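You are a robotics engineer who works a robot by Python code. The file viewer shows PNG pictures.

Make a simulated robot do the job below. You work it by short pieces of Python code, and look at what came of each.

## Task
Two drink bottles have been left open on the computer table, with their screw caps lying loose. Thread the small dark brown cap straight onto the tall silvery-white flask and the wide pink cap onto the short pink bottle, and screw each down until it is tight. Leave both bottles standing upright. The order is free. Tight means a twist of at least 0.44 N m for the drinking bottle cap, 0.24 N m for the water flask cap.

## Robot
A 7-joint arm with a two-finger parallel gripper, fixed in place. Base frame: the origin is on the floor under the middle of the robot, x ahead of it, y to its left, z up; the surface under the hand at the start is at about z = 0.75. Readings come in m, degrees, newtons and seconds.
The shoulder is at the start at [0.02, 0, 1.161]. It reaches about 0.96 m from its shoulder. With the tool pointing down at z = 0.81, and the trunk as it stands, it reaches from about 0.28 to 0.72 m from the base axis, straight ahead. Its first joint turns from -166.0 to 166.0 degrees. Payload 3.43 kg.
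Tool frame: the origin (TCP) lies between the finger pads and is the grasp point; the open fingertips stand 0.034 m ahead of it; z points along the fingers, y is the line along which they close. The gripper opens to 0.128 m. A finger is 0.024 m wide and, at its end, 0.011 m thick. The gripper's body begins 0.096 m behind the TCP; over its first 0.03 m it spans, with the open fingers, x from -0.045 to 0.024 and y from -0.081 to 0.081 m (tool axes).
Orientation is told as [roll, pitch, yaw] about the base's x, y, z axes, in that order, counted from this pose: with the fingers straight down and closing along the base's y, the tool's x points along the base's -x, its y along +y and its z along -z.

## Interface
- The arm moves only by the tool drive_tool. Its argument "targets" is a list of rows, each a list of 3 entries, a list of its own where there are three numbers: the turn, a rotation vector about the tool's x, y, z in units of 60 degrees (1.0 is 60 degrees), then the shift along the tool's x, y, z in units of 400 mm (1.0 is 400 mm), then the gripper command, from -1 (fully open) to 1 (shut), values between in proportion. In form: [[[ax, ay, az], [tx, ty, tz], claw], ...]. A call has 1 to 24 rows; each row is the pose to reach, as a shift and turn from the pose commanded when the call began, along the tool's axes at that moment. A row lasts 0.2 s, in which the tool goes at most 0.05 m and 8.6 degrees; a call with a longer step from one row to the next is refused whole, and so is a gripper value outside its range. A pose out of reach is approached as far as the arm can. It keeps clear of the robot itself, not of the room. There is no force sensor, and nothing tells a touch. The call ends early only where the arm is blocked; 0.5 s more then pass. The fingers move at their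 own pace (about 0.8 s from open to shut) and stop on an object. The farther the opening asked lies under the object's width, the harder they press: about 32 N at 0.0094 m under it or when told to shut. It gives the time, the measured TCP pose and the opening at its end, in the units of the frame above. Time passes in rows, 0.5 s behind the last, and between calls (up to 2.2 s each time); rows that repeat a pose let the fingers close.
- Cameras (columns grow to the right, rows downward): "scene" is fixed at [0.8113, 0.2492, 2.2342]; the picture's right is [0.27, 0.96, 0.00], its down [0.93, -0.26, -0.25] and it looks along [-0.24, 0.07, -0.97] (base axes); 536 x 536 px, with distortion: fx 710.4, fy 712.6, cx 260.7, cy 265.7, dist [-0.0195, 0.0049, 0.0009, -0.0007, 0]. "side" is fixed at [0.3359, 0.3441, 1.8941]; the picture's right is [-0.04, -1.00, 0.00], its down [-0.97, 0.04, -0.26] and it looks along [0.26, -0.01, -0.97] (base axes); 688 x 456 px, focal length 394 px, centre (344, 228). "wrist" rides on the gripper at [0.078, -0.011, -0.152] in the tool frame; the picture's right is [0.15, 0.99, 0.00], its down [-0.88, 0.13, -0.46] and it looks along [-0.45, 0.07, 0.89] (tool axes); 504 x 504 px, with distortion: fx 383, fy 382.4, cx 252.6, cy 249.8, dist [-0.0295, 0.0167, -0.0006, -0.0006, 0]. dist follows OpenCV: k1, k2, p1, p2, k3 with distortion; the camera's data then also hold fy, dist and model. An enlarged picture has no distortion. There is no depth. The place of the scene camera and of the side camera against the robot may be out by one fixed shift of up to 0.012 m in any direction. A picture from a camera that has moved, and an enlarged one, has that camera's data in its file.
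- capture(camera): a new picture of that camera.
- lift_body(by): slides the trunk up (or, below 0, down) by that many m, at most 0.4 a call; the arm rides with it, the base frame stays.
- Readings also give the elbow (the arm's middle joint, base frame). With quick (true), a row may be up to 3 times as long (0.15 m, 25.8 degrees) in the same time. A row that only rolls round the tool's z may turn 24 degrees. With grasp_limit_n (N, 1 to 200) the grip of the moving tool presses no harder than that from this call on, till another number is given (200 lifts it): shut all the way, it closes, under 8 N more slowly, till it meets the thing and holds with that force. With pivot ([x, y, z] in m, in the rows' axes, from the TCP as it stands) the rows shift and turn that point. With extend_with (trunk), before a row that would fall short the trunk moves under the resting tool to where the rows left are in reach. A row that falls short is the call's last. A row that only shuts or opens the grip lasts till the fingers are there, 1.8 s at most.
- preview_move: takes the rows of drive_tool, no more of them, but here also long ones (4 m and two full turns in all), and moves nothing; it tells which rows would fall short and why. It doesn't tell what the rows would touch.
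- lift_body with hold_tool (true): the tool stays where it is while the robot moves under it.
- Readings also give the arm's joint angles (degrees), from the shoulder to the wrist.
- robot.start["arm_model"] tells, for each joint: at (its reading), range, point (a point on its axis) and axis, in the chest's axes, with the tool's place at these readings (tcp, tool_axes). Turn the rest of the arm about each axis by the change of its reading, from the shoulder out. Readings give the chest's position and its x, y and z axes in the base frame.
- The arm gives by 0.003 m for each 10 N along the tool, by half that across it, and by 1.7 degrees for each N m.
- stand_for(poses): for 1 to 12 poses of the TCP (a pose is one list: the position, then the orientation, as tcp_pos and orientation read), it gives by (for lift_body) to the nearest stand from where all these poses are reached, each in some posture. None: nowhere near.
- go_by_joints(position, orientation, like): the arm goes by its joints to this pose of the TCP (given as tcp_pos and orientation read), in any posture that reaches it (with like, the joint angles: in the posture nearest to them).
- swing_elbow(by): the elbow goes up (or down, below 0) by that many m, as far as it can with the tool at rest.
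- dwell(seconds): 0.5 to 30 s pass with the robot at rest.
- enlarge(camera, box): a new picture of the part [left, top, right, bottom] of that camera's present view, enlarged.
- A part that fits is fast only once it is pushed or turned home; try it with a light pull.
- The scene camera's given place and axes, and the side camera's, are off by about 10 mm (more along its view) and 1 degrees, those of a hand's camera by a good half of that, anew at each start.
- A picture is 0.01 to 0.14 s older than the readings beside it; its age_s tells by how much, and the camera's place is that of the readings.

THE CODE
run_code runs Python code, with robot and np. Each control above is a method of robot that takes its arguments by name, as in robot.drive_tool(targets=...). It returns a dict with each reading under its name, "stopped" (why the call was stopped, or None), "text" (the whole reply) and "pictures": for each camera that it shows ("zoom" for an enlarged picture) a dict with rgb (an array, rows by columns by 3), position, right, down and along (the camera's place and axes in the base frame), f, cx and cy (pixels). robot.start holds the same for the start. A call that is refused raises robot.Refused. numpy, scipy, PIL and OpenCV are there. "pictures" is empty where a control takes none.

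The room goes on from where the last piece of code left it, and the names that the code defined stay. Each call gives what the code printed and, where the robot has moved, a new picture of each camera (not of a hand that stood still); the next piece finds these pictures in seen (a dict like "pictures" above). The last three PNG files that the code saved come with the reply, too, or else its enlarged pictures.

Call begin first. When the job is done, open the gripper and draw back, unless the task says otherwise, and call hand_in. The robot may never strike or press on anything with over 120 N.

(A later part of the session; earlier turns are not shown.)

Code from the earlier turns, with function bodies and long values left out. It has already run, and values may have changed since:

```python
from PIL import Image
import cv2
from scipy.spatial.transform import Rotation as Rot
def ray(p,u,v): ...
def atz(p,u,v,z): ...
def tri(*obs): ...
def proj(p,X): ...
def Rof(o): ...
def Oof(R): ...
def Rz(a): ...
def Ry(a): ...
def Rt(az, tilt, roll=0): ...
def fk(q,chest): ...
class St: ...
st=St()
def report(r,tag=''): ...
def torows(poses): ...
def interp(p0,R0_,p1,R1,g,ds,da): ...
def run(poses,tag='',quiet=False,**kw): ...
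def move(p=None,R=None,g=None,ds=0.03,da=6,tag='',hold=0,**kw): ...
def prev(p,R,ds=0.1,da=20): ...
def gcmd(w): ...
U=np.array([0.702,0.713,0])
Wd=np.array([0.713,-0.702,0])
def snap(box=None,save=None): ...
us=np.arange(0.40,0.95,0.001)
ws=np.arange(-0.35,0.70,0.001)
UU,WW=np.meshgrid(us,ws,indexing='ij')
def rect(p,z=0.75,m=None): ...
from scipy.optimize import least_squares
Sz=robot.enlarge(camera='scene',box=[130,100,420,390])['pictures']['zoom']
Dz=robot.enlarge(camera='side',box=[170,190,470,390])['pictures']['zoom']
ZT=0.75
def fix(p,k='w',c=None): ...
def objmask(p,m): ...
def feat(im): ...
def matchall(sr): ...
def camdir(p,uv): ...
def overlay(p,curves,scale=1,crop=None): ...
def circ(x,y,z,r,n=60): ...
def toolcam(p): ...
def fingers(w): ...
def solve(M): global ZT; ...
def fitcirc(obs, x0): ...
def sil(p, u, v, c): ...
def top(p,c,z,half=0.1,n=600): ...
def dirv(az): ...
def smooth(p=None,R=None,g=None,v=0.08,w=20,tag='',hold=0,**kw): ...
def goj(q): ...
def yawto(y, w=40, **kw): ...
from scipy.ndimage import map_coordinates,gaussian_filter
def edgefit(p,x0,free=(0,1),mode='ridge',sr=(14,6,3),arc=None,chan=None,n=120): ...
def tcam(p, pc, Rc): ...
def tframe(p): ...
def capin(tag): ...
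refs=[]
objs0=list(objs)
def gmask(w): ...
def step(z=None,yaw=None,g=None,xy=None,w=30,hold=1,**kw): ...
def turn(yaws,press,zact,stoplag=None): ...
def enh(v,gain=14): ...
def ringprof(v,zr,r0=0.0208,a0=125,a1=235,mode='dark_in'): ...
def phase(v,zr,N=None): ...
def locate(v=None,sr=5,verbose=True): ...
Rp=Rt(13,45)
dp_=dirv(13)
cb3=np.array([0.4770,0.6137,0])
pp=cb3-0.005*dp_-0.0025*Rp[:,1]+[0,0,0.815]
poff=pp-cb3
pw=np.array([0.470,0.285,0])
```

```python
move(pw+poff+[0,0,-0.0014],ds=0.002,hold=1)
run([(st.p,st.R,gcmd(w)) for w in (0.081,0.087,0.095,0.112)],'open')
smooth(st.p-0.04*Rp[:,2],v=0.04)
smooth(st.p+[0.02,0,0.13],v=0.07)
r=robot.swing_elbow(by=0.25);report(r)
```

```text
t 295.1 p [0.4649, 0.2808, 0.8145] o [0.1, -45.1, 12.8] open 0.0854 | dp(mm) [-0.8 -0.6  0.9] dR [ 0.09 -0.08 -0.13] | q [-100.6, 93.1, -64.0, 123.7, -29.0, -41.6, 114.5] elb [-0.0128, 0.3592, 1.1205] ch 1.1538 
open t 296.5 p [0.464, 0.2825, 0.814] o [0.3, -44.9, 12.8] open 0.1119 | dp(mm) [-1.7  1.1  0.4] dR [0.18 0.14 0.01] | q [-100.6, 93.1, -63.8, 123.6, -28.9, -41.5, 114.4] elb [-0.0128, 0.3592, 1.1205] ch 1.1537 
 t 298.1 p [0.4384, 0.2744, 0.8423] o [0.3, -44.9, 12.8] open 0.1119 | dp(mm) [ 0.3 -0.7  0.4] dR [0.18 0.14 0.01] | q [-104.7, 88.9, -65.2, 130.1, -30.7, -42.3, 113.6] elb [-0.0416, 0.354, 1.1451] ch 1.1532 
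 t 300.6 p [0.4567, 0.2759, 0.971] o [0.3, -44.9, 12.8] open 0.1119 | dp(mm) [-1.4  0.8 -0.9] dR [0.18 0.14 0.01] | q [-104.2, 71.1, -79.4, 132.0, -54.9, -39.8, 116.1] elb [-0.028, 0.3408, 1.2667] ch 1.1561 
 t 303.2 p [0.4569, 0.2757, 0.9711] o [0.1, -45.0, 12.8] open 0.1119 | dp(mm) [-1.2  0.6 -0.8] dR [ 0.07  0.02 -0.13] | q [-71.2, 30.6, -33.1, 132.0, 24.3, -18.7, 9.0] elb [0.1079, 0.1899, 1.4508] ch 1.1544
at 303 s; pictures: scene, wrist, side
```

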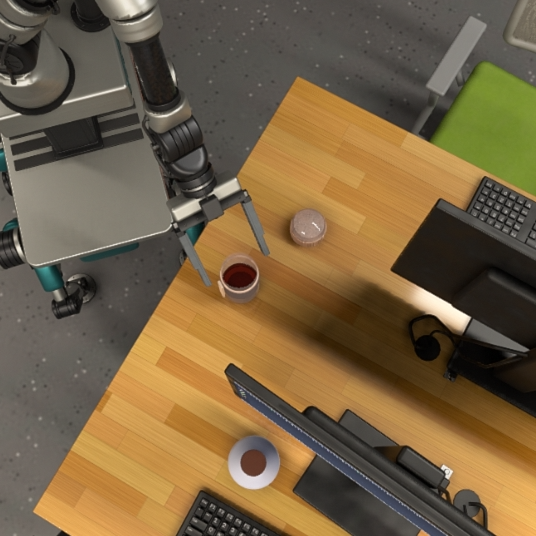

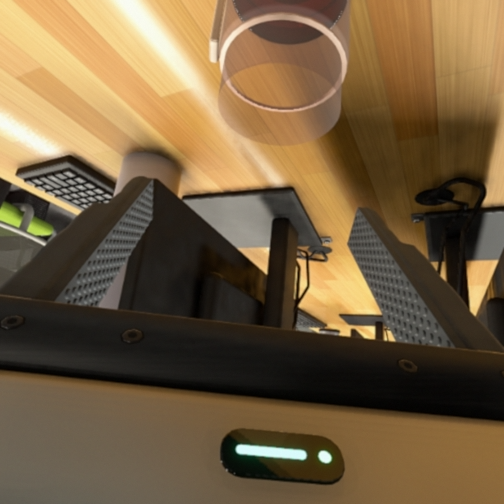

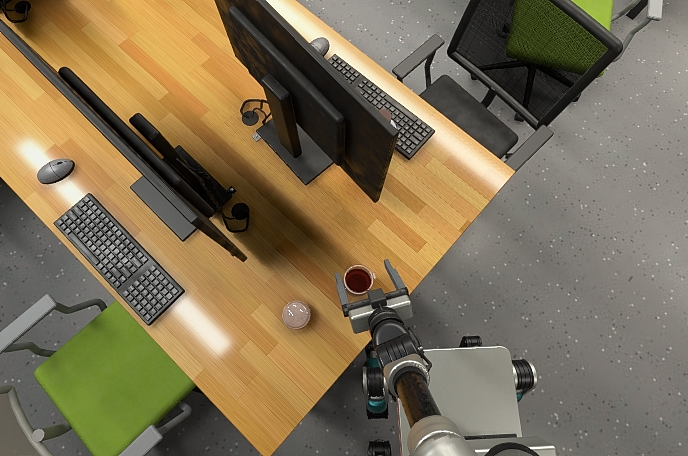

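```python
smooth([0.470,0.285,0.98],Rt(30,0),w=18);st.yaw=30
smooth([0.470,0.285,0.95],v=0.04)
objs=[((0.388,0.46),0.045,0.82),((0.47,0.285),0.055,0.915),((0.8277,0.219),0.05,1.08)]
vps=[]
for y in (-60,30,120,190):
    yawto(y);vps.append((y,snap([150,90,360,300])))
ims=[];rows=[]
for y,v in vps:
    q=tcam(v,st.p,Rt(y,0))
    x,e=edgefit(q,[.470,.285,.8575,.0393],free=(0,1,3),mode='out_dark',sr=(10,5,3),chan=(0,0.3,0.7));print(y,x*1000,e);rows.append((y,x))
    ims.append(np.array(overlay(q,[(circ(*x),'red'),(circ(x[0],x[1],.887,.036),'lime')])))
A=np.vstack([np.hstack([np.eye(2),Rt(y,0)[:2,:2]]) for y,x in rows]);b_=np.concatenate([x[:2] for y,x in rows])
sol=np.linalg.lstsq(A,b_,rcond=None)[0];print(sol*1000,(A@sol-b_)*1000)
Image.fromarray(np.vstack([np.hstack(ims[:2]),np.hstack(ims[2:])])).save('a.png')
```

```text
t 306.5 p [0.4691, 0.286, 0.9787] o [0.0, 0.2, 29.8] open 0.1119 | dp(mm) [-0.9  1.  -1.3] dR [-0.1   0.17 -0.2 ] | q [-46.2, 37.1, -19.2, 93.7, 14.5, 51.8, -8.3] elb [0.2002, 0.1701, 1.4199] ch 1.1544 
 t 307.8 p [0.4699, 0.2851, 0.9507] o [0.0, 0.2, 29.8] open 0.1119 | dp(mm) [-0.1  0.1  0.7] dR [-0.1   0.17 -0.2 ] | q [-46.4, 40.1, -19.5, 94.5, 16.6, 48.5, -9.8] elb [0.2023, 0.1764, 1.4079] ch 1.1547 
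yaw -60 t 310.7 p [0.471, 0.2864, 0.9499] o [-0.1, 0.2, -59.9] open 0.1119 | dp(mm) [ 1.   1.4 -0.1] dR [0.12 0.19 0.1 ] | q [-59.6, 45.2, -39.1, 94.3, 34.3, 53.1, 67.4] elb [0.1781, 0.2261, 1.3875] ch 1.1541 
yaw 30 t 313.7 p [0.469, 0.2859, 0.9498] o [-0.1, 0.1, 30.0] open 0.1119 | dp(mm) [-1.   0.9 -0.2] dR [-0.14  0.04  0.  ] | q [-45.8, 39.9, -18.4, 94.5, 15.7, 48.3, -9.2] elb [0.2062, 0.1751, 1.4061] ch 1.1542 
yaw 120 t 316.7 p [0.4699, 0.2843, 0.9504] o [0.0, 0.3, 120.0] open 0.1119 | dp(mm) [-0.1 -0.7  0.4] dR [-0.26 -0.15  0.  ] | q [-30.6, 38.5, 2.5, 94.5, -2.6, 47.0, -85.7] elb [0.2342, 0.1295, 1.4114] ch 1.1545 
yaw 190 t 319.1 p [0.4696, 0.2853, 0.9501] o [0.2, 0.1, -170.1] open 0.1119 | dp(mm) [-0.4  0.3  0.1] dR [-0.18 -0.13 -0.1 ] | q [-18.7, 39.9, 19.1, 94.6, -16.7, 48.3, -145.0] elb [0.2591, 0.0981, 1.4045] ch 1.1547 
-60 [470.0129 285.6571 857.5     38.4678] 0.23252692941599049
30 [470.1572 285.3534 857.5     38.4506] 0.2501682993680826
120 [469.326  285.7533 857.5     38.4864] 0.2484629768004755
190 [470.7101 285.252  857.5     38.4487] 0.24592548273373005
[470.0653 285.5127   0.0407   0.1829] [ 0.1903 -0.0177 -0.2187  0.2973  0.6012 -0.3673 -0.5729  0.0877]
at 319 s; pictures: scene, wrist, side, a.png
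```

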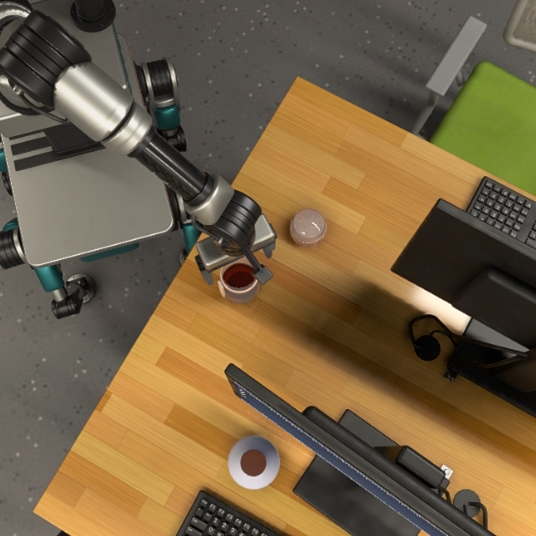

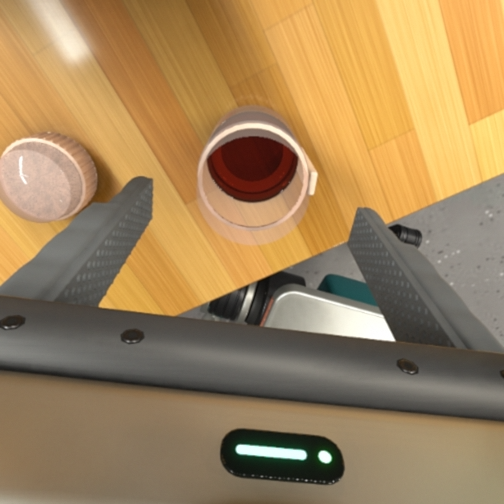

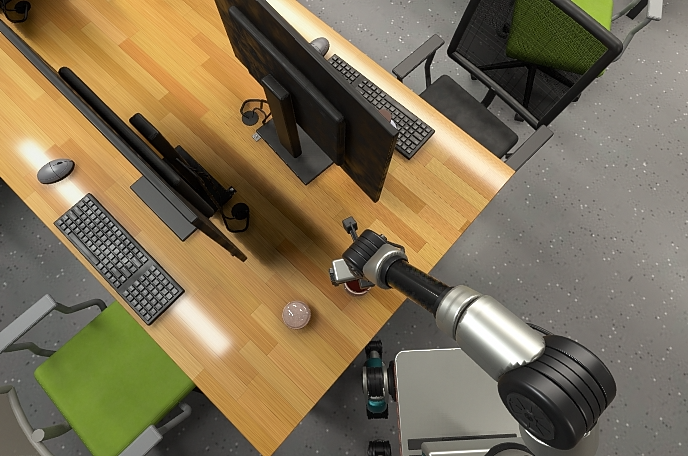

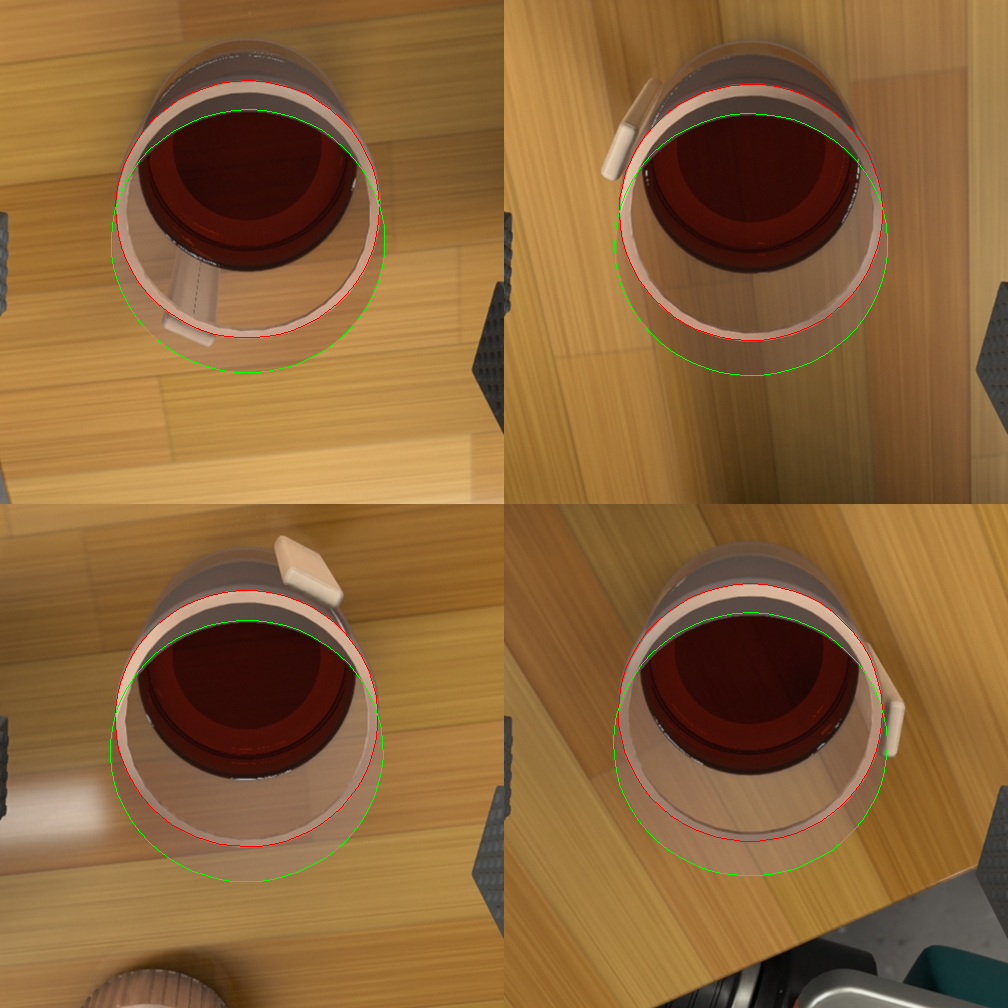

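```python
pm=np.array([0.4701,0.2855])
yawto(75)
smooth([0.3877,0.4595,0.95],v=0.1)
smooth([0.3877,0.4595,0.86],v=0.06,hold=1)
v=snap([150,100,360,310]);q=tcam(v,st.p,st.R)
x,e=edgefit(q,[.3877,.4595,.7825,.0385],free=(0,1,3),mode='out_dark',sr=(10,5,3),chan=(0,0.3,0.7),arc=[(75+70,75+290)]);print(x,e)
overlay(q,[(circ(*x),'red'),(circ(x[0],x[1],.751,.039),'lime')],2).save('a.png')
```

```text
yaw 75 t 322.9 p [0.4698, 0.2855, 0.9504] o [-0.1, -0.2, 74.8] open 0.1119 | dp(mm) [-0.2  0.5  0.4] dR [ 0.17 -0.15 -0.2 ] | q [-38.9, 38.7, -9.1, 94.6, 7.9, 47.1, -48.4] elb [0.221, 0.1544, 1.4129] ch 1.1548 
 t 325.3 p [0.3882, 0.4588, 0.9504] o [0.0, -0.2, 74.9] open 0.1119 | dp(mm) [ 0.5 -0.7  0.4] dR [ 0.19 -0.05 -0.1 ] | q [-55.7, 46.1, -7.0, 80.2, 6.3, 53.9, -27.7] elb [0.1856, 0.2312, 1.3774] ch 1.1548 
 t 327.4 p [0.3881, 0.4593, 0.8617] o [0.0, -0.2, 74.9] open 0.1119 | dp(mm) [ 0.4 -0.2  1.7] dR [ 0.19 -0.05 -0.1 ] | q [-55.8, 54.8, -7.1, 80.3, 8.3, 45.2, -29.0] elb [0.2019, 0.2589, 1.3322] ch 1.1547 
[0.3884 0.4591 0.7825 0.038 ] 0.23800941946700968
at 327 s; pictures: scene, wrist, side, a.png
```

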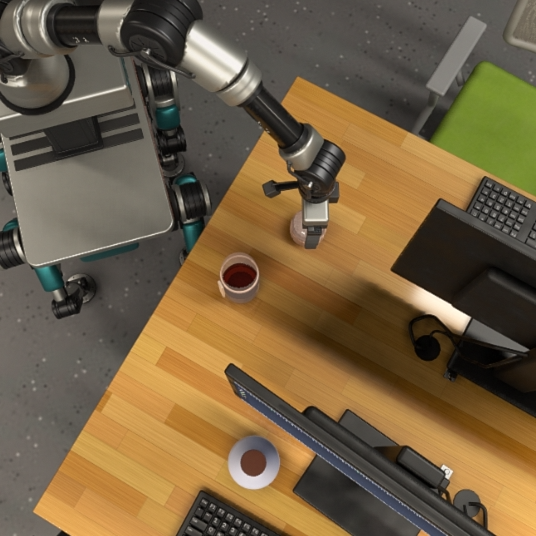

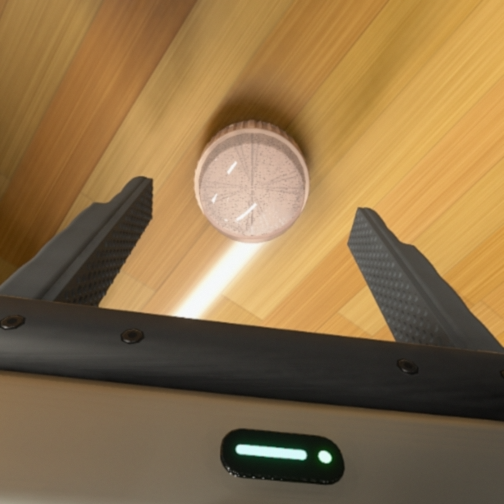

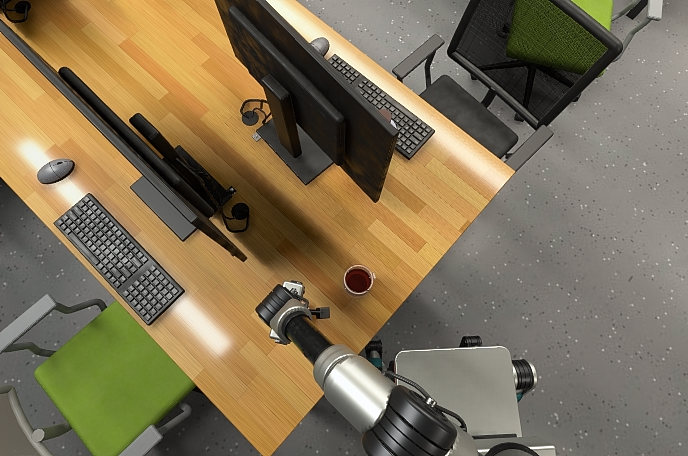

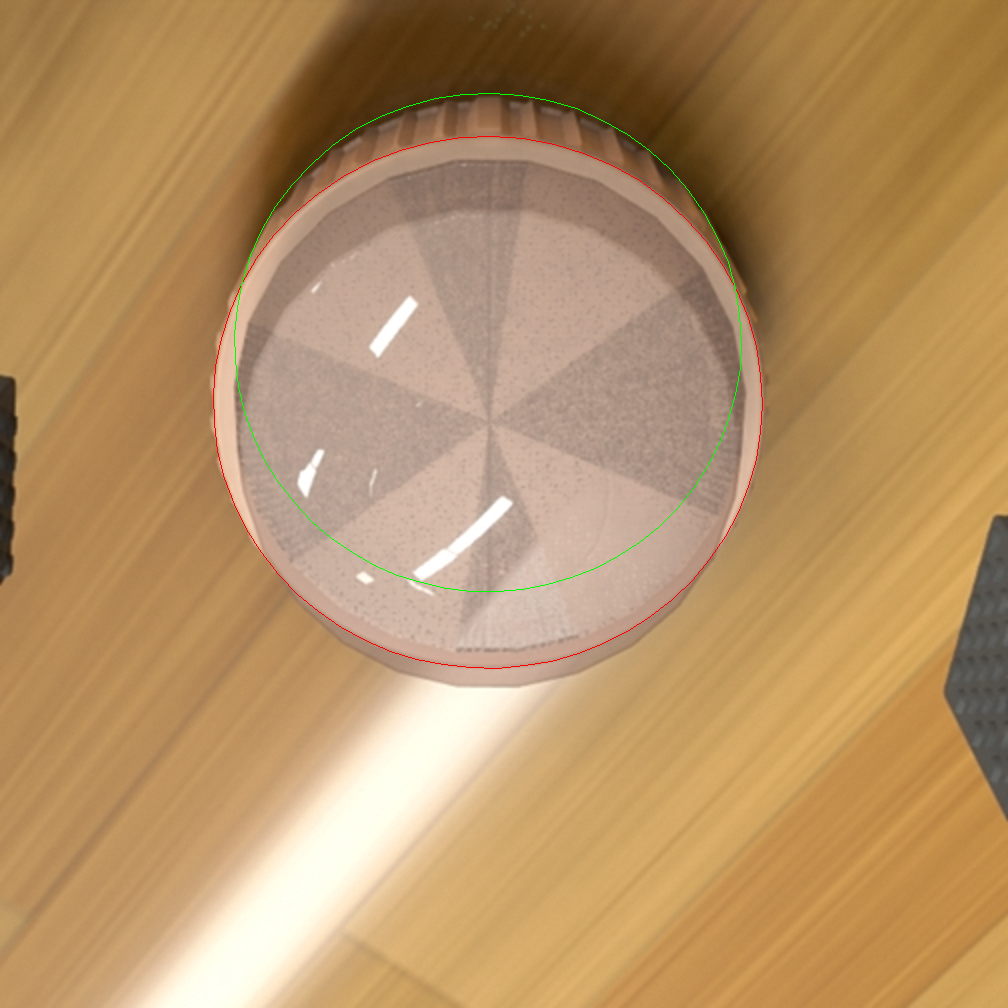

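```python
smooth([x[0],x[1],0.7915],v=0.04,hold=1)
def pcap(tag,save=None):
    v=snap([150,110,370,330]);q=tframe(v)
    xt,e=edgefit(q,[0,0,-.009,.038],free=(0,1,2),mode='out_dark',sr=(8,5,3),chan=(0,0.3,0.7),arc=[(100,260),(-75,-50),(50,75)]);print(tag,xt*1000,e)
    if save: overlay(q,[(circ(*xt),'red'),(circ(xt[0],xt[1],xt[2]-.0315,.039),'lime')],2).save(save)
    return v,xt
v,xt=pcap('open')
run([(st.p,st.R,gcmd(w)) for w in (0.09,0.082,0.076,0.07)],'close')
move(g=1.0,tag='shut',hold=1)
v,xt=pcap('held')
smooth(st.p+[0,0,0.03],v=0.04)
v,xt=pcap('lifted','a.png')
```

```text
t 329.6 p [0.389, 0.4583, 0.792] o [0.0, -0.2, 74.9] open 0.1119 | dp(mm) [ 0.6 -0.8  0.5] dR [ 0.19 -0.05 -0.1 ] | q [-54.8, 62.6, -5.9, 77.8, 8.3, 39.8, -29.1] elb [0.2166, 0.2707, 1.2874] ch 1.1547 
open [ 0.523   0.1059 -9.3736 38.    ] 0.2603818415104009
close t 331.4 p [0.3874, 0.459, 0.79] o [0.0, -0.2, 74.9] open 0.0767 | dp(mm) [-1.  -0.1 -1.5] dR [ 0.19 -0.05 -0.1 ] | q [-54.9, 62.7, -5.8, 77.8, 8.3, 39.8, -29.1] elb [0.2179, 0.2715, 1.2863] ch 1.1547 
shut t 332.0 p [0.3874, 0.459, 0.79] o [0.0, -0.2, 74.9] open 0.0764 | dp(mm) [-1.  -0.1 -1.5] dR [ 0.19 -0.05 -0.1 ] | q [-54.9, 62.7, -5.8, 77.8, 8.3, 39.8, -29.1] elb [0.2179, 0.2715, 1.2863] ch 1.1547 
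held [ 0.4515  0.2362 -8.7318 38.    ] 0.23208921038038993
 t 333.5 p [0.3883, 0.4594, 0.8219] o [0.0, -0.2, 74.9] open 0.0764 | dp(mm) [-0.1  0.3  0.4] dR [ 0.19 -0.05 -0.1 ] | q [-55.0, 59.2, -6.0, 78.9, 7.8, 42.1, -28.7] elb [0.209, 0.2663, 1.3072] ch 1.1547 
lifted [ 0.523   0.222  -8.9246 38.    ] 0.24468309660055787
at 333 s; pictures: scene, wrist, side, a.png
```

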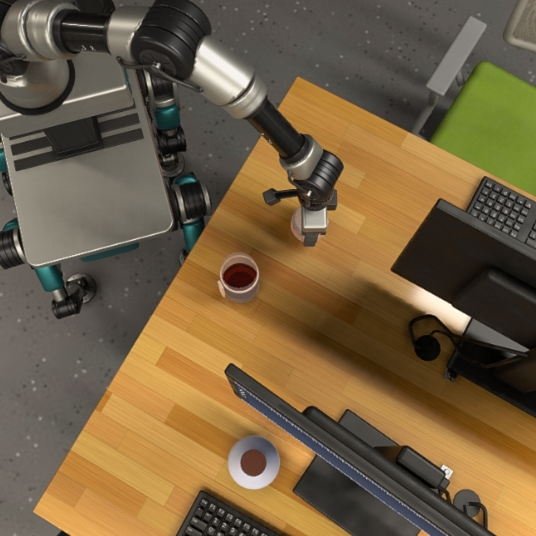

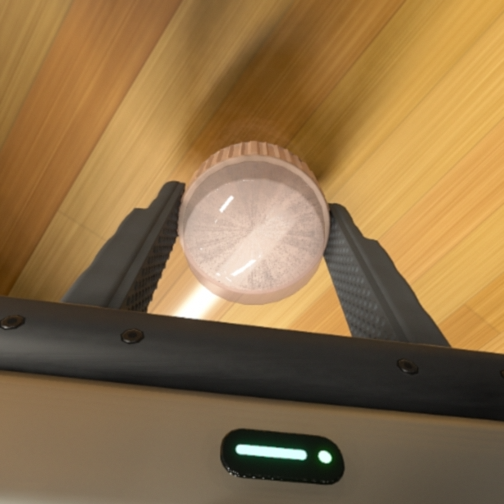

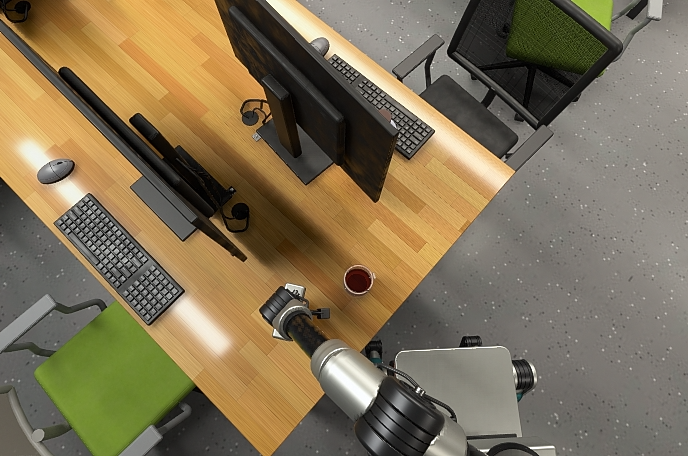

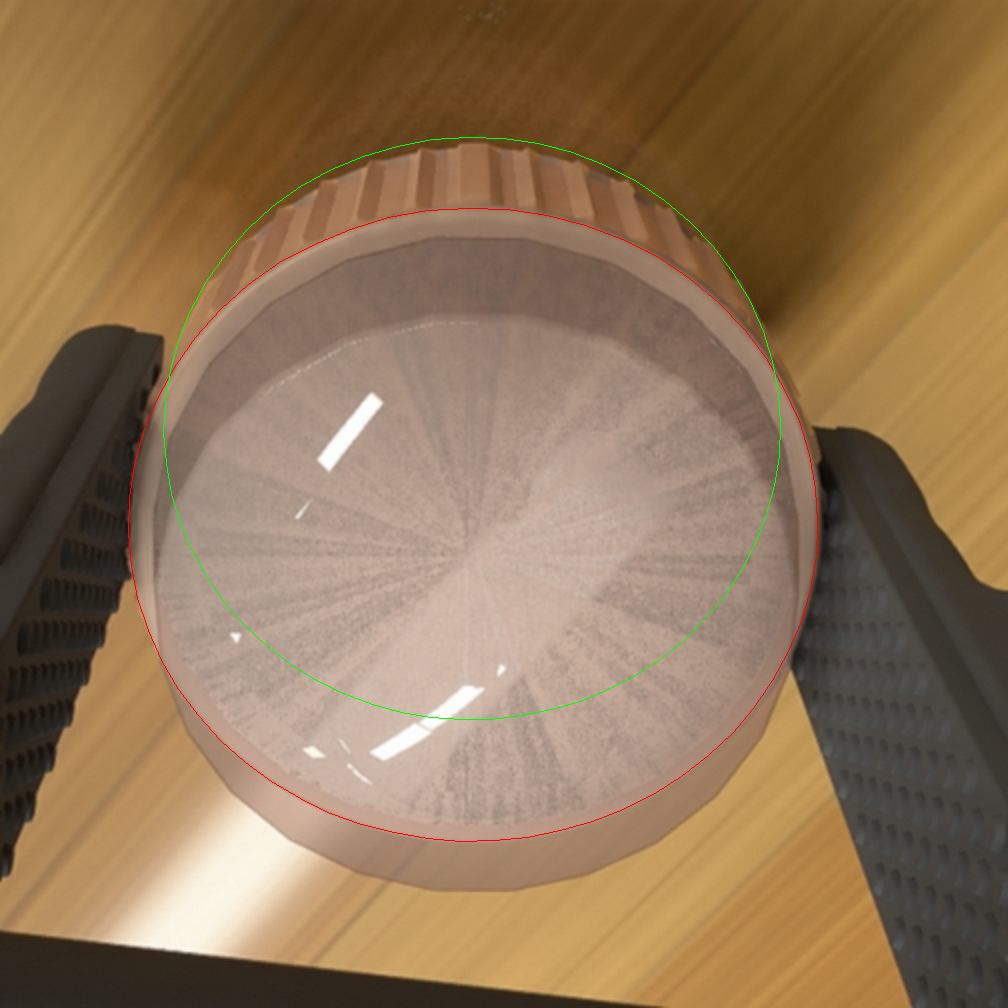

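```python
objs=[((0.47,0.285),0.055,0.915),((0.8277,0.219),0.05,1.08)]
smooth([0.3884,0.4591,0.97],v=0.08)
smooth([pm[0],pm[1],0.97],v=0.08)
yawto(190)
t0=pm-0.0005*dirv(190)[:2]
smooth([t0[0],t0[1],0.933],v=0.03,hold=1);o=locate()
v=snap([150,90,370,310]);q=tframe(v)
xr,e=edgefit(q,[0,0,.8575-st.p[2]-o[2]/1e3,.03845],free=(0,1),mode='out_dark',sr=(8,5,3),chan=(0,0.3,0.7),arc=[(125,235)]);print('ring in tool',xr*1000,e)
overlay(q,[(circ(*xr),'red')],2).save('a.png')
```

```text
t 335.9 p [0.3889, 0.4582, 0.9708] o [0.1, 0.2, 74.9] open 0.0764 | dp(mm) [ 0.5 -0.9  0.8] dR [-0.17  0.15 -0.1 ] | q [-56.3, 44.9, -7.9, 79.0, 6.6, 56.7, -27.9] elb [0.179, 0.2304, 1.3851] ch 1.1548 
 t 338.9 p [0.4706, 0.2868, 0.9691] o [0.1, 0.2, 74.9] open 0.0764 | dp(mm) [ 0.5  1.3 -0.9] dR [-0.17  0.15 -0.1 ] | q [-38.9, 37.1, -8.8, 93.8, 6.7, 49.8, -47.4] elb [0.213, 0.1514, 1.4199] ch 1.1546 
yaw 190 t 342.4 p [0.4696, 0.2851, 0.9706] o [0.1, 0.2, -170.3] open 0.0764 | dp(mm) [-0.5 -0.4  0.6] dR [-0.06 -0.21 -0.3 ] | q [-19.5, 37.8, 18.0, 94.1, -14.4, 50.3, -146.5] elb [0.2523, 0.0954, 1.4183] ch 1.1544 
 t 344.4 p [0.4725, 0.2867, 0.9327] o [0.1, 0.3, -169.8] open 0.0764 | dp(mm) [ 1.9  1.1 -0.3] dR [-0.05 -0.31  0.2 ] | q [-20.0, 41.6, 17.3, 94.5, -16.1, 46.2, -145.8] elb [0.265, 0.1003, 1.4015] ch 1.1544 
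   loc n 9 res 0.04 dp [-0.73  1.1   0.05] dR [-0.06 -0.28  0.23]
ring in tool [  0.8972   0.9406 -75.5508  38.45  ] 0.2498279620344271
at 344 s; pictures: scene, wrist, side, a.png
```

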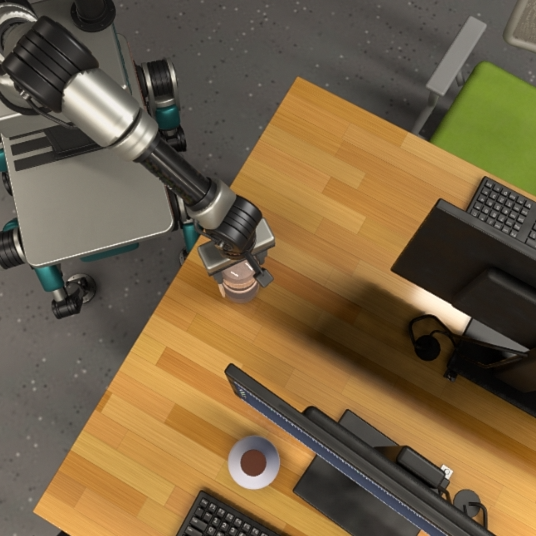

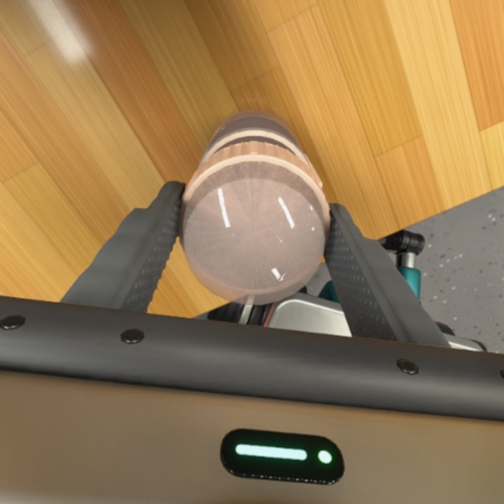

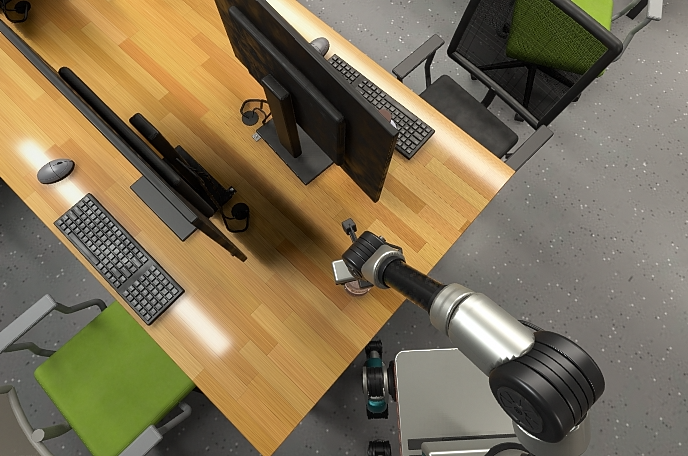

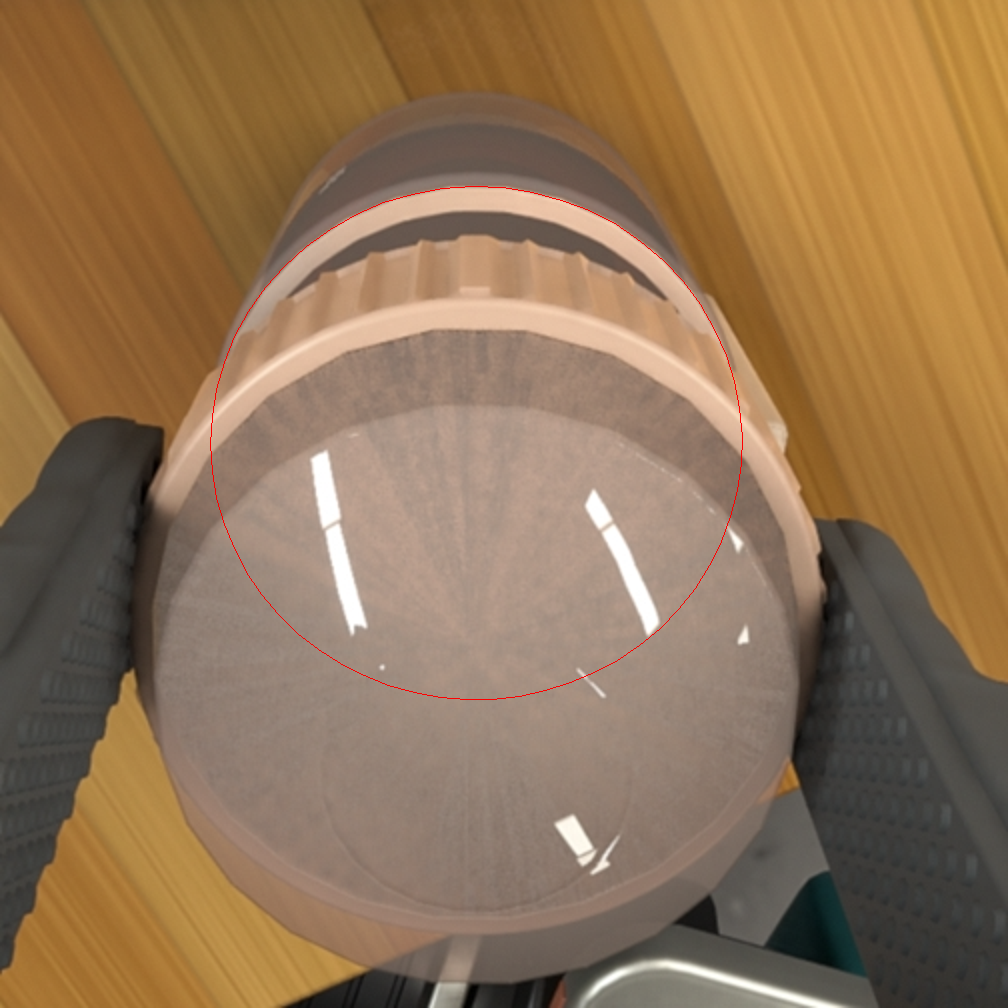

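```python
_o=objs;objs=objs0
qS=fix(Sz,'s');okS=rect(qS,ZT,objmask(qS,None))[1];fS=refs[0][0]
qD=fix(Dz,'d');okD=rect(qD,ZT,objmask(qD,None))[1];fD=refs[2][0]
objs=_o
locate_sparse=locate
def locate(v=None,verbose=True):
    v=snap() if v is None else v
    x0=np.r_[np.array(st.last['tcp_pos'])-st.p,Rot.from_matrix(Rof(st.last['orientation'])@st.R.T).as_rotvec()]
    def cam(x): return tcam(v,st.p+x[:3],Rot.from_rotvec(x[3:]).as_matrix()@st.R)
    q=cam(x0);m=objmask(q,gmask(st.last['opening']))
    im,ok=rect(q,ZT,m)
    ok=cv2.erode((ok&okS&okD&(UU>0.42)).astype(np.uint8),np.ones((11,11),np.uint8))>0
    iy,ix=np.nonzero(ok);sel=np.random.RandomState(0).permutation(len(iy))[:12000];iy,ix=iy[sel],ix[sel]
    ref=(fS+fD)[iy,ix];ref=ref/ref.std()
    X=us[iy][:,None]*U+ws[ix][:,None]*Wd+[0,0,ZT]
    x=x0.copy()
    for it in range(2):
        q=cam(x);f2=feat(rect(q,ZT)[0]);f2=f2/f2[iy,ix].std()
        uv=None
        from scipy.ndimage import spline_filter
        sp=spline_filter(f2,3)
        def res(y):
            c=cam(y);Rc=np.stack([c['right'],c['down'],c['along']],1);Rq=np.stack([q['right'],q['down'],q['along']],1)
            D=(X-c['position'])@Rc@Rq.T;P=q['position']+D*((ZT-q['position'][2])/D[:,2])[:,None]
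            uw=np.linalg.solve(np.array([U[:2],Wd[:2]]).T,P[:,:2].T)
            val=map_coordinates(sp,[(uw[0]-us[0])/.001,(uw[1]-ws[0])/.001],order=3,prefilter=False,mode='nearest')
            return np.r_[(val-ref)/1.5,(y-x0)[:3]/.001,(y-x0)[3:]/.003]
        r=least_squares(res,x,loss='soft_l1',f_scale=0.5,x_scale=1e-3,diff_step=None,max_nfev=12,jac='2-point');x=r.x
    out=np.r_[x[:3]*1000,np.degrees(x[3:])]
    if verbose: print('   loc n',len(X),'res %.2f'%(np.median(abs(r.fun[:-6]))*1.5),'dp',np.round(out[:3],2),'dR',np.round(out[3:],2))
    return out
import time;t_=time.time();locate();locate();print(time.time()-t_)
t1=t0+0.0003*dirv(190)[:2]+0.0006*dirv(280)[:2]
step(0.930,xy=t1)
for z in np.arange(0.927,0.9,-0.0025):
    o=step(z)
    if o[2]>2.6: break
v=snap([150,90,370,310],save='a.png')
```

```text
loc n 12000 res 0.20 dp [2.12 5.13 0.55] dR [-0.46 -0.21  0.01]
   loc n 12000 res 0.20 dp [2.12 5.11 0.54] dR [-0.45 -0.21  0.  ]
6.556684732437134
z 0.9300 yaw 190 open 0.0764 read dp [ 0.3  0.8 -0.3] dR [-0.1 -0.2  0.2] q7 -145.8   loc n 12000 res 0.18 dp [0.62 3.11 1.36] dR [-0.25 -0.19  0.09]
z 0.9270 yaw 190 open 0.0764 read dp [0.2 0.2 0.2] dR [-0.1 -0.2  0.2] q7 -145.7   loc n 12000 res 0.18 dp [0.6  3.42 1.14] dR [-0.41 -0.17  0.03]
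z 0.9245 yaw 190 open 0.0764 read dp [ 0.4 -0.2 -0.3] dR [-0.  -0.3  0.2] q7 -145.6   loc n 12000 res 0.19 dp [0.69 3.82 0.87] dR [-0.47 -0.2  -0.  ]
z 0.9220 yaw 190 open 0.0764 read dp [0.1 0.5 0.9] dR [-0.  -0.3  0.2] q7 -145.5   loc n 12000 res 0.18 dp [0.84 3.4  1.51] dR [-0.37 -0.21  0.02]
z 0.9195 yaw 190 open 0.0764 read dp [-0.1  0.8  0.6] dR [-0.1 -0.2  0.2] q7 -145.5   loc n 12000 res 0.17 dp [0.81 2.93 1.54] dR [-0.31 -0.16  0.06]
z 0.9170 yaw 190 open 0.0764 read dp [ 0.5 -0.2  0.7] dR [-0.1 -0.2  0.2] q7 -145.5   loc n 12000 res 0.18 dp [1.12 2.57 1.08] dR [-0.38 -0.13  0.06]
z 0.9145 yaw 190 open 0.0764 read dp [-0.5  0.7  0.2] dR [-0.  -0.3  0.2] q7 -145.3   loc n 12000 res 0.17 dp [0.86 2.79 1.4 ] dR [-0.23 -0.19  0.1 ]
z 0.9120 yaw 190 open 0.0764 read dp [-0.5  0.6  1.4] dR [-0.  -0.3  0.2] q7 -145.2   loc n 12000 res 0.17 dp [0.79 3.07 1.91] dR [-0.32 -0.18  0.06]
z 0.9095 yaw 190 open 0.0764 read dp [-0.5  1.3  0.9] dR [-0.1 -0.2  0.2] q7 -145.2   loc n 12000 res 0.16 dp [0.83 2.79 1.42] dR [-0.23 -0.17  0.08]
z 0.9070 yaw 190 open 0.0764 read dp [ 0.2 -0.3  1.5] dR [-0.  -0.3  0.2] q7 -145.1   loc n 12000 res 0.19 dp [0.89 4.17 1.82] dR [-0.65 -0.09 -0.03]
z 0.9045 yaw 190 open 0.0764 read dp [0.1 0.1 1.7] dR [-0.  -0.3  0.2] q7 -145.0   loc n 12000 res 0.19 dp [0.93 3.89 1.85] dR [-0.52 -0.14  0.01]
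z 0.9020 yaw 190 open 0.0764 read dp [-0.1 -0.   0.6] dR [-0.1 -0.2  0.2] q7 -145.0   loc n 12000 res 0.17 dp [0.58 3.06 1.29] dR [-0.44 -0.11  0.07]
at 354 s; pictures: scene, wrist, side, a.png
```

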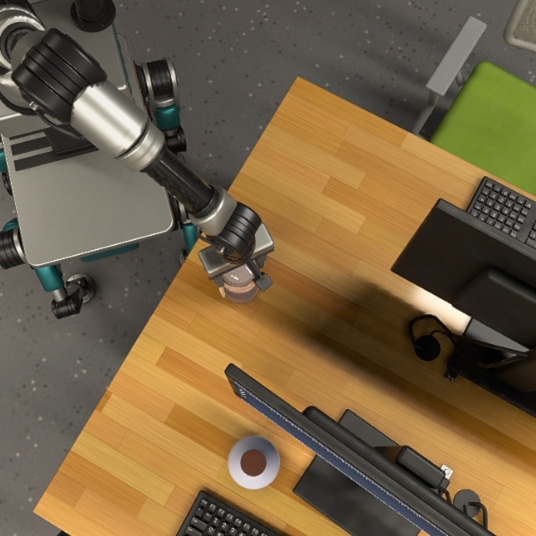

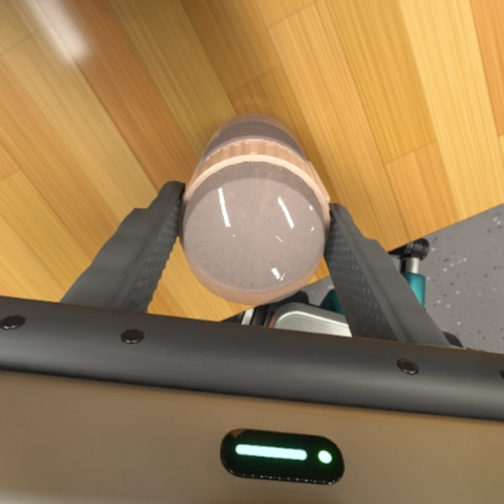

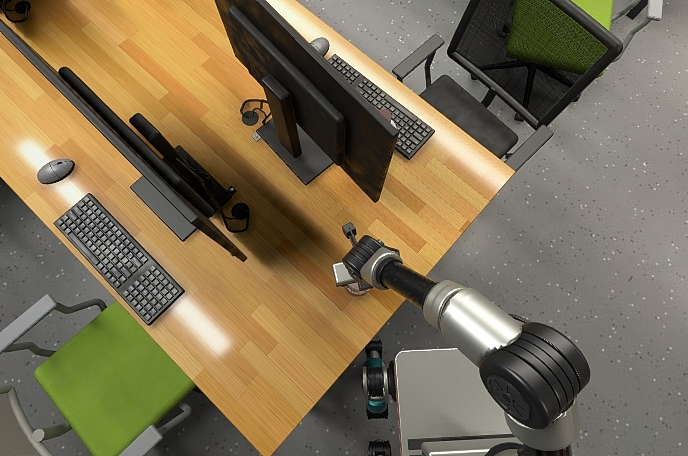

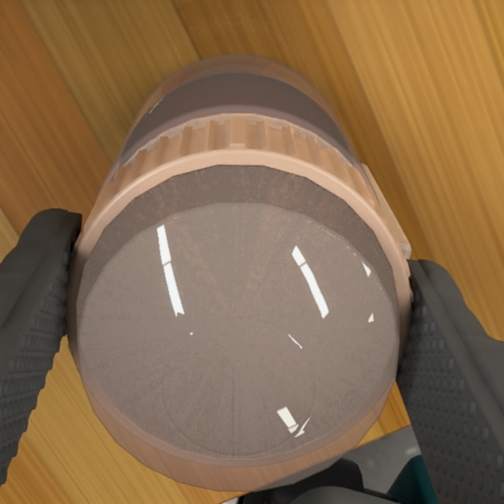

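```python
for z in np.arange(0.9005,0.890,-0.0015):
    o=step(z)
    if o[2]>4.0: break
v=snap([150,90,370,310],save='a.png')
```

```text
z 0.9005 yaw 190 open 0.0764 read dp [ 0.1 -0.1  2. ] dR [-0.1 -0.2  0.2] q7 -145.0   loc n 12000 res 0.17 dp [1.   3.39 2.82] dR [-0.51 -0.03  0.04]
z 0.8990 yaw 190 open 0.0764 read dp [ 0.3 -0.1  3.5] dR [-0.1  0.1  0.2] q7 -145.1   loc n 12000 res 0.17 dp [1.   2.89 4.19] dR [-0.47  0.09  0.05]
at 355 s; pictures: scene, wrist, side, a.png
```

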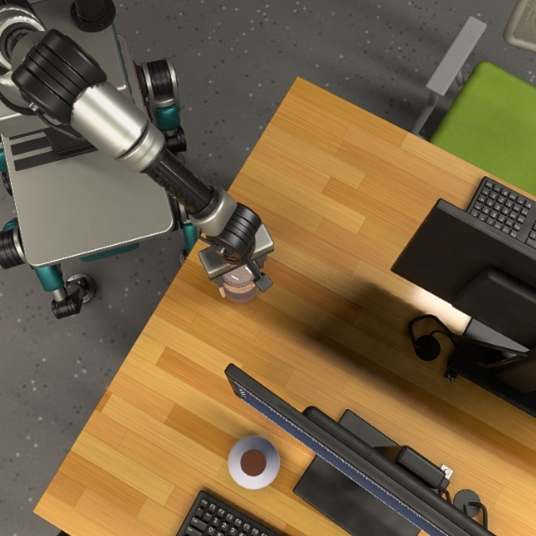

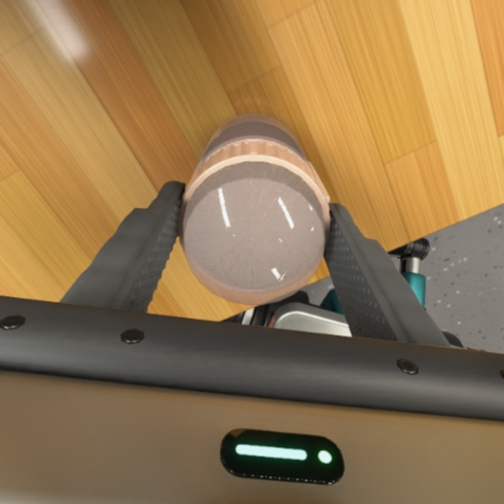

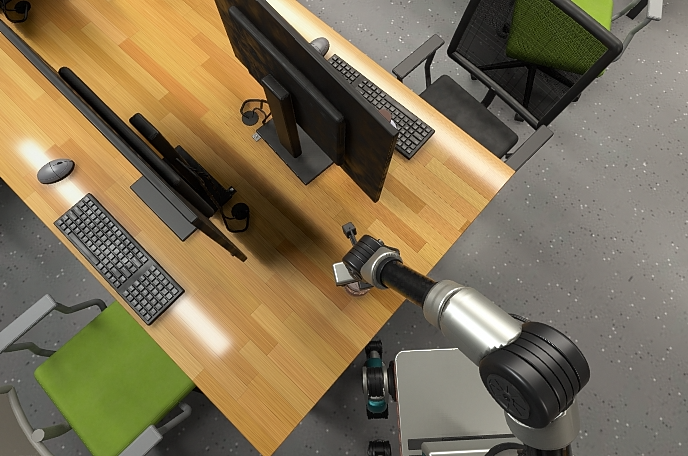

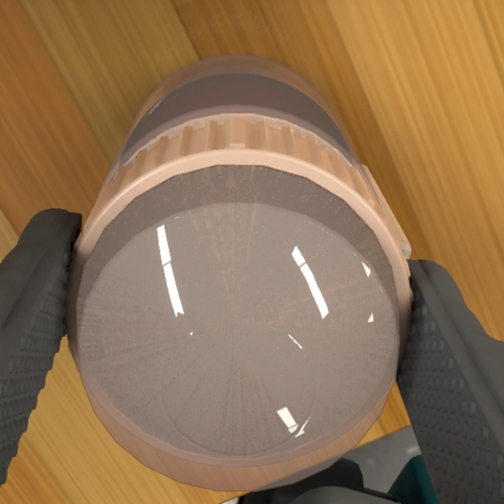

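```python
def sview(): return robot.enlarge(camera='scene',box=[200,235,280,315])['pictures']['zoom']
tiles=[]
for y in range(160,-51,-30):
    o=step(0.902-0.006-(190-y)*0.00001,y,xy=pm,w=25)
    tiles.append(cv2.resize(sview()['rgb'],(360,360)))
    if o[5]>0.8: break
while len(tiles)<8: tiles.append(tiles[0]*0)
Image.fromarray(np.vstack([np.hstack(tiles[:4]),np.hstack(tiles[4:8])])).save('a.png')
```

```text
z 0.8957 yaw 160 open 0.0764 read dp [ 0.5 -0.6  7.3] dR [0.1 0.3 0.5] q7 -121.5   loc n 12000 res 0.22 dp [1.18 1.87 7.33] dR [-0.12  0.    0.36]
z 0.8954 yaw 130 open 0.0764 read dp [ 0.9 -0.2  5.7] dR [0.3 0.3 0.4] q7 -96.7   loc n 12000 res 0.29 dp [-1.08  4.09  7.62] dR [-0.41 -1.14  0.4 ]
z 0.8951 yaw 100 open 0.0764 read dp [ 0.4 -0.1  5.7] dR [0.2 0.  0.4] q7 -72.8   loc n 12000 res 0.22 dp [-2.71 -2.82  7.86] dR [ 0.99 -0.4   0.41]
z 0.8948 yaw 70 open 0.0764 read dp [0.  1.  7.3] dR [ 0.1 -0.   0.2] q7 -47.7   loc n 12000 res 0.18 dp [-2.29 -0.41  7.01] dR [ 0.18 -0.12  0.27]
z 0.8945 yaw 40 open 0.0764 read dp [0.2 1.2 5.7] dR [ 0.2 -0.1  0.3] q7 -23.9   loc n 12000 res 0.18 dp [-2.14 -1.32  6.66] dR [ 0.36 -0.11  0.16]
z 0.8942 yaw 10 open 0.0764 read dp [0.6 0.9 5.7] dR [ 0.1 -0.3  0.4] q7 1.4   loc n 12000 res 0.19 dp [-1.2  -0.87  6.95] dR [ 0.44 -0.36  0.32]
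z 0.8939 yaw -20 open 0.0764 read dp [0.2 0.7 5.6] dR [ 0.1 -0.4  0.4] q7 26.6   loc n 12000 res 0.18 dp [-0.7  -0.55  7.33] dR [ 0.4  -0.38  0.26]
z 0.8936 yaw -50 open 0.0764 read dp [ 0.9 -0.1  6. ] dR [-0.1 -0.3  0.3] q7 52.9   loc n 12000 res 0.20 dp [ 0.79 -1.08  7.31] dR [ 0.46 -0.07  0.36]
at 369 s; pictures: scene, wrist, side, a.png
```

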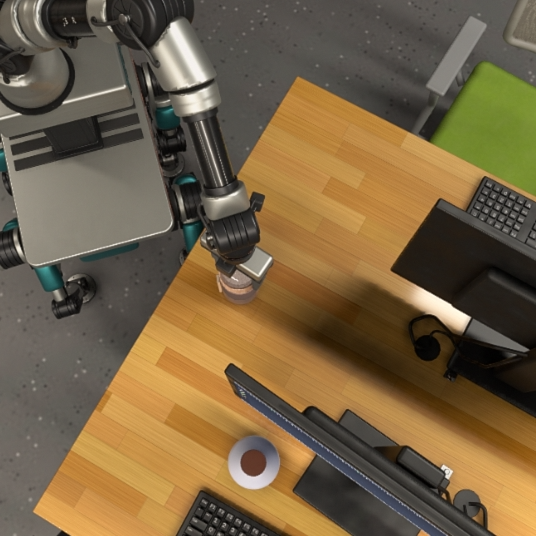

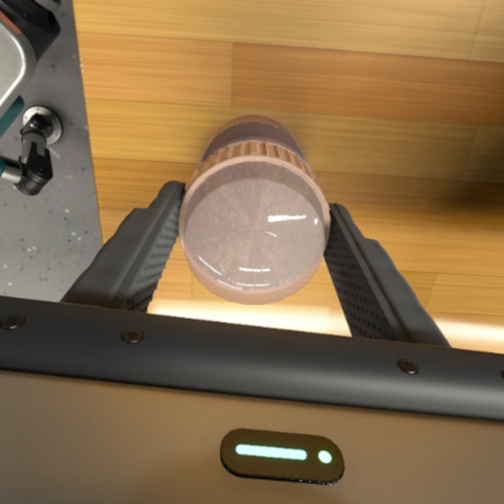

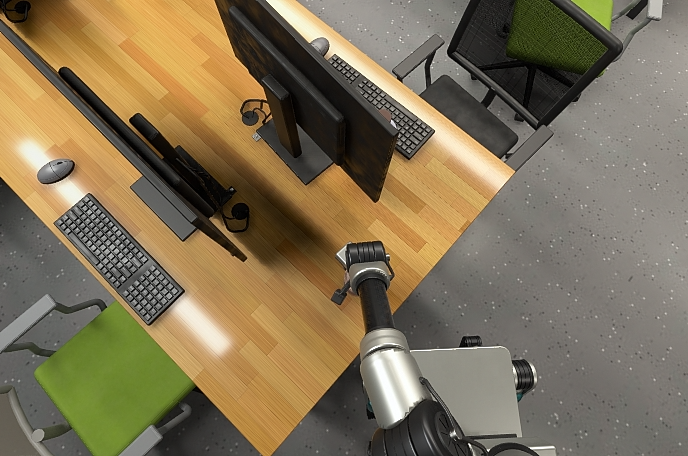

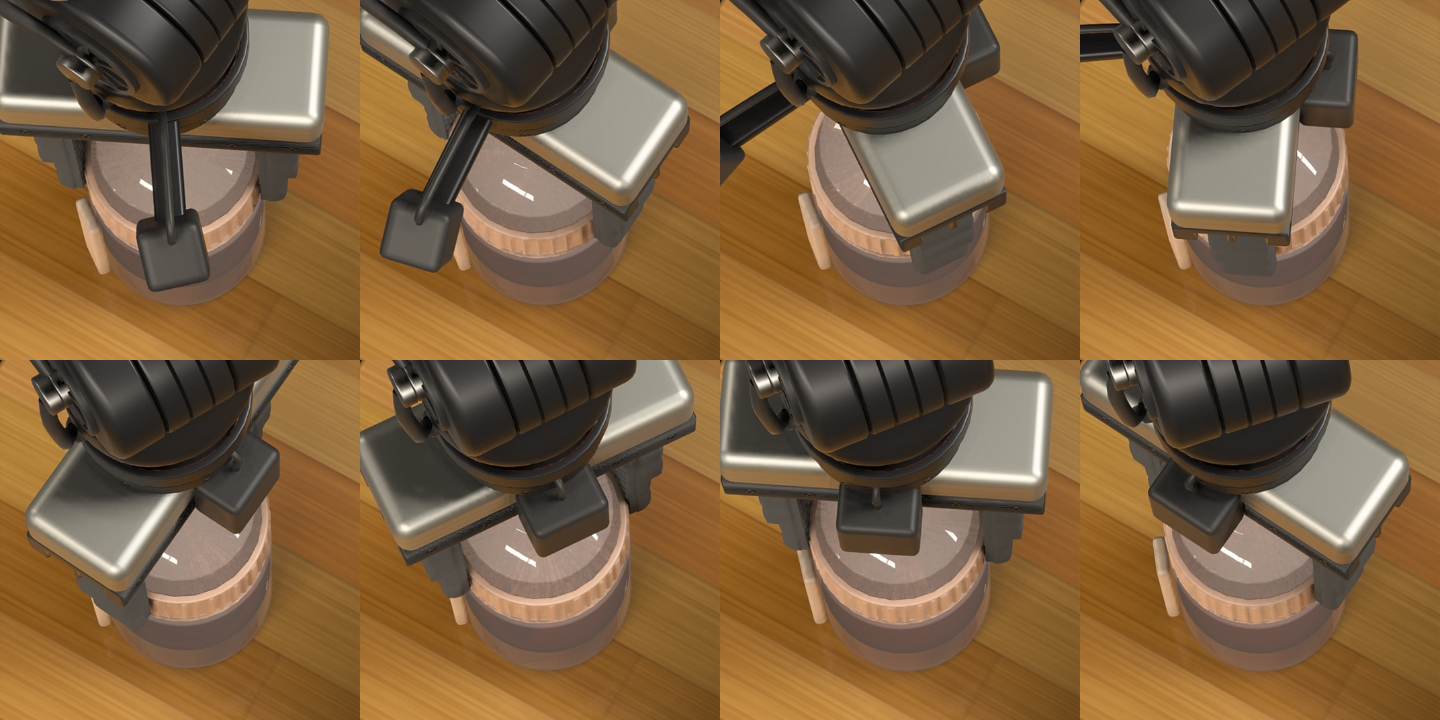

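```python
step(0.8993)
step(None,g=gcmd(0.098),hold=2)
step(0.903)
yawto(105)
step(0.8990)
v,xt=pcap('open','a.png')
v=snap([180,90,330,240],save='b.png')
```

```text
z 0.8993 yaw -50 open 0.0764 read dp [ 0.5 -0.5  0.4] dR [ 0.  -0.4  0.1] q7 52.9   loc n 12000 res 0.21 dp [ 0.29 -1.54  1.86] dR [ 0.52 -0.1   0.15]
z 0.8993 yaw -50 open 0.0986 read dp [0.4 0.2 0.8] dR [ 0.1  0.1 -0. ] q7 52.7   loc n 12000 res 0.20 dp [ 0.07 -0.8   1.19] dR [0.68 0.37 0.13]
z 0.9030 yaw -50 open 0.0986 read dp [ 1.2 -0.7  0.1] dR [ 0.1  0.1 -0. ] q7 52.8   loc n 12000 res 0.20 dp [ 0.42 -1.03  0.88] dR [0.54 0.25 0.12]
yaw 105 t 376.3 p [0.4708, 0.2852, 0.9034] o [0.2, 0.3, 104.9] open 0.0986 | dp(mm) [ 0.7 -0.3  0.4] dR [-0.34  0.12 -0.1 ] | q [-36.3, 43.5, -5.3, 94.8, 5.3, 42.1, -76.4] elb [0.2401, 0.1578, 1.3887] ch 1.1541 
z 0.8990 yaw 105 open 0.0986 read dp [ 0.   1.3 -0.9] dR [-0.1  0.1 -0.1] q7 -76.2   loc n 12000 res 0.21 dp [-1.83 -0.33  1.59] dR [ 0.15 -0.25 -0.17]
open [ 0.3177  0.9937 -8.9626 38.    ] 1.0571112659779731
at 377 s; pictures: scene, wrist, side, a.png, b.png
```

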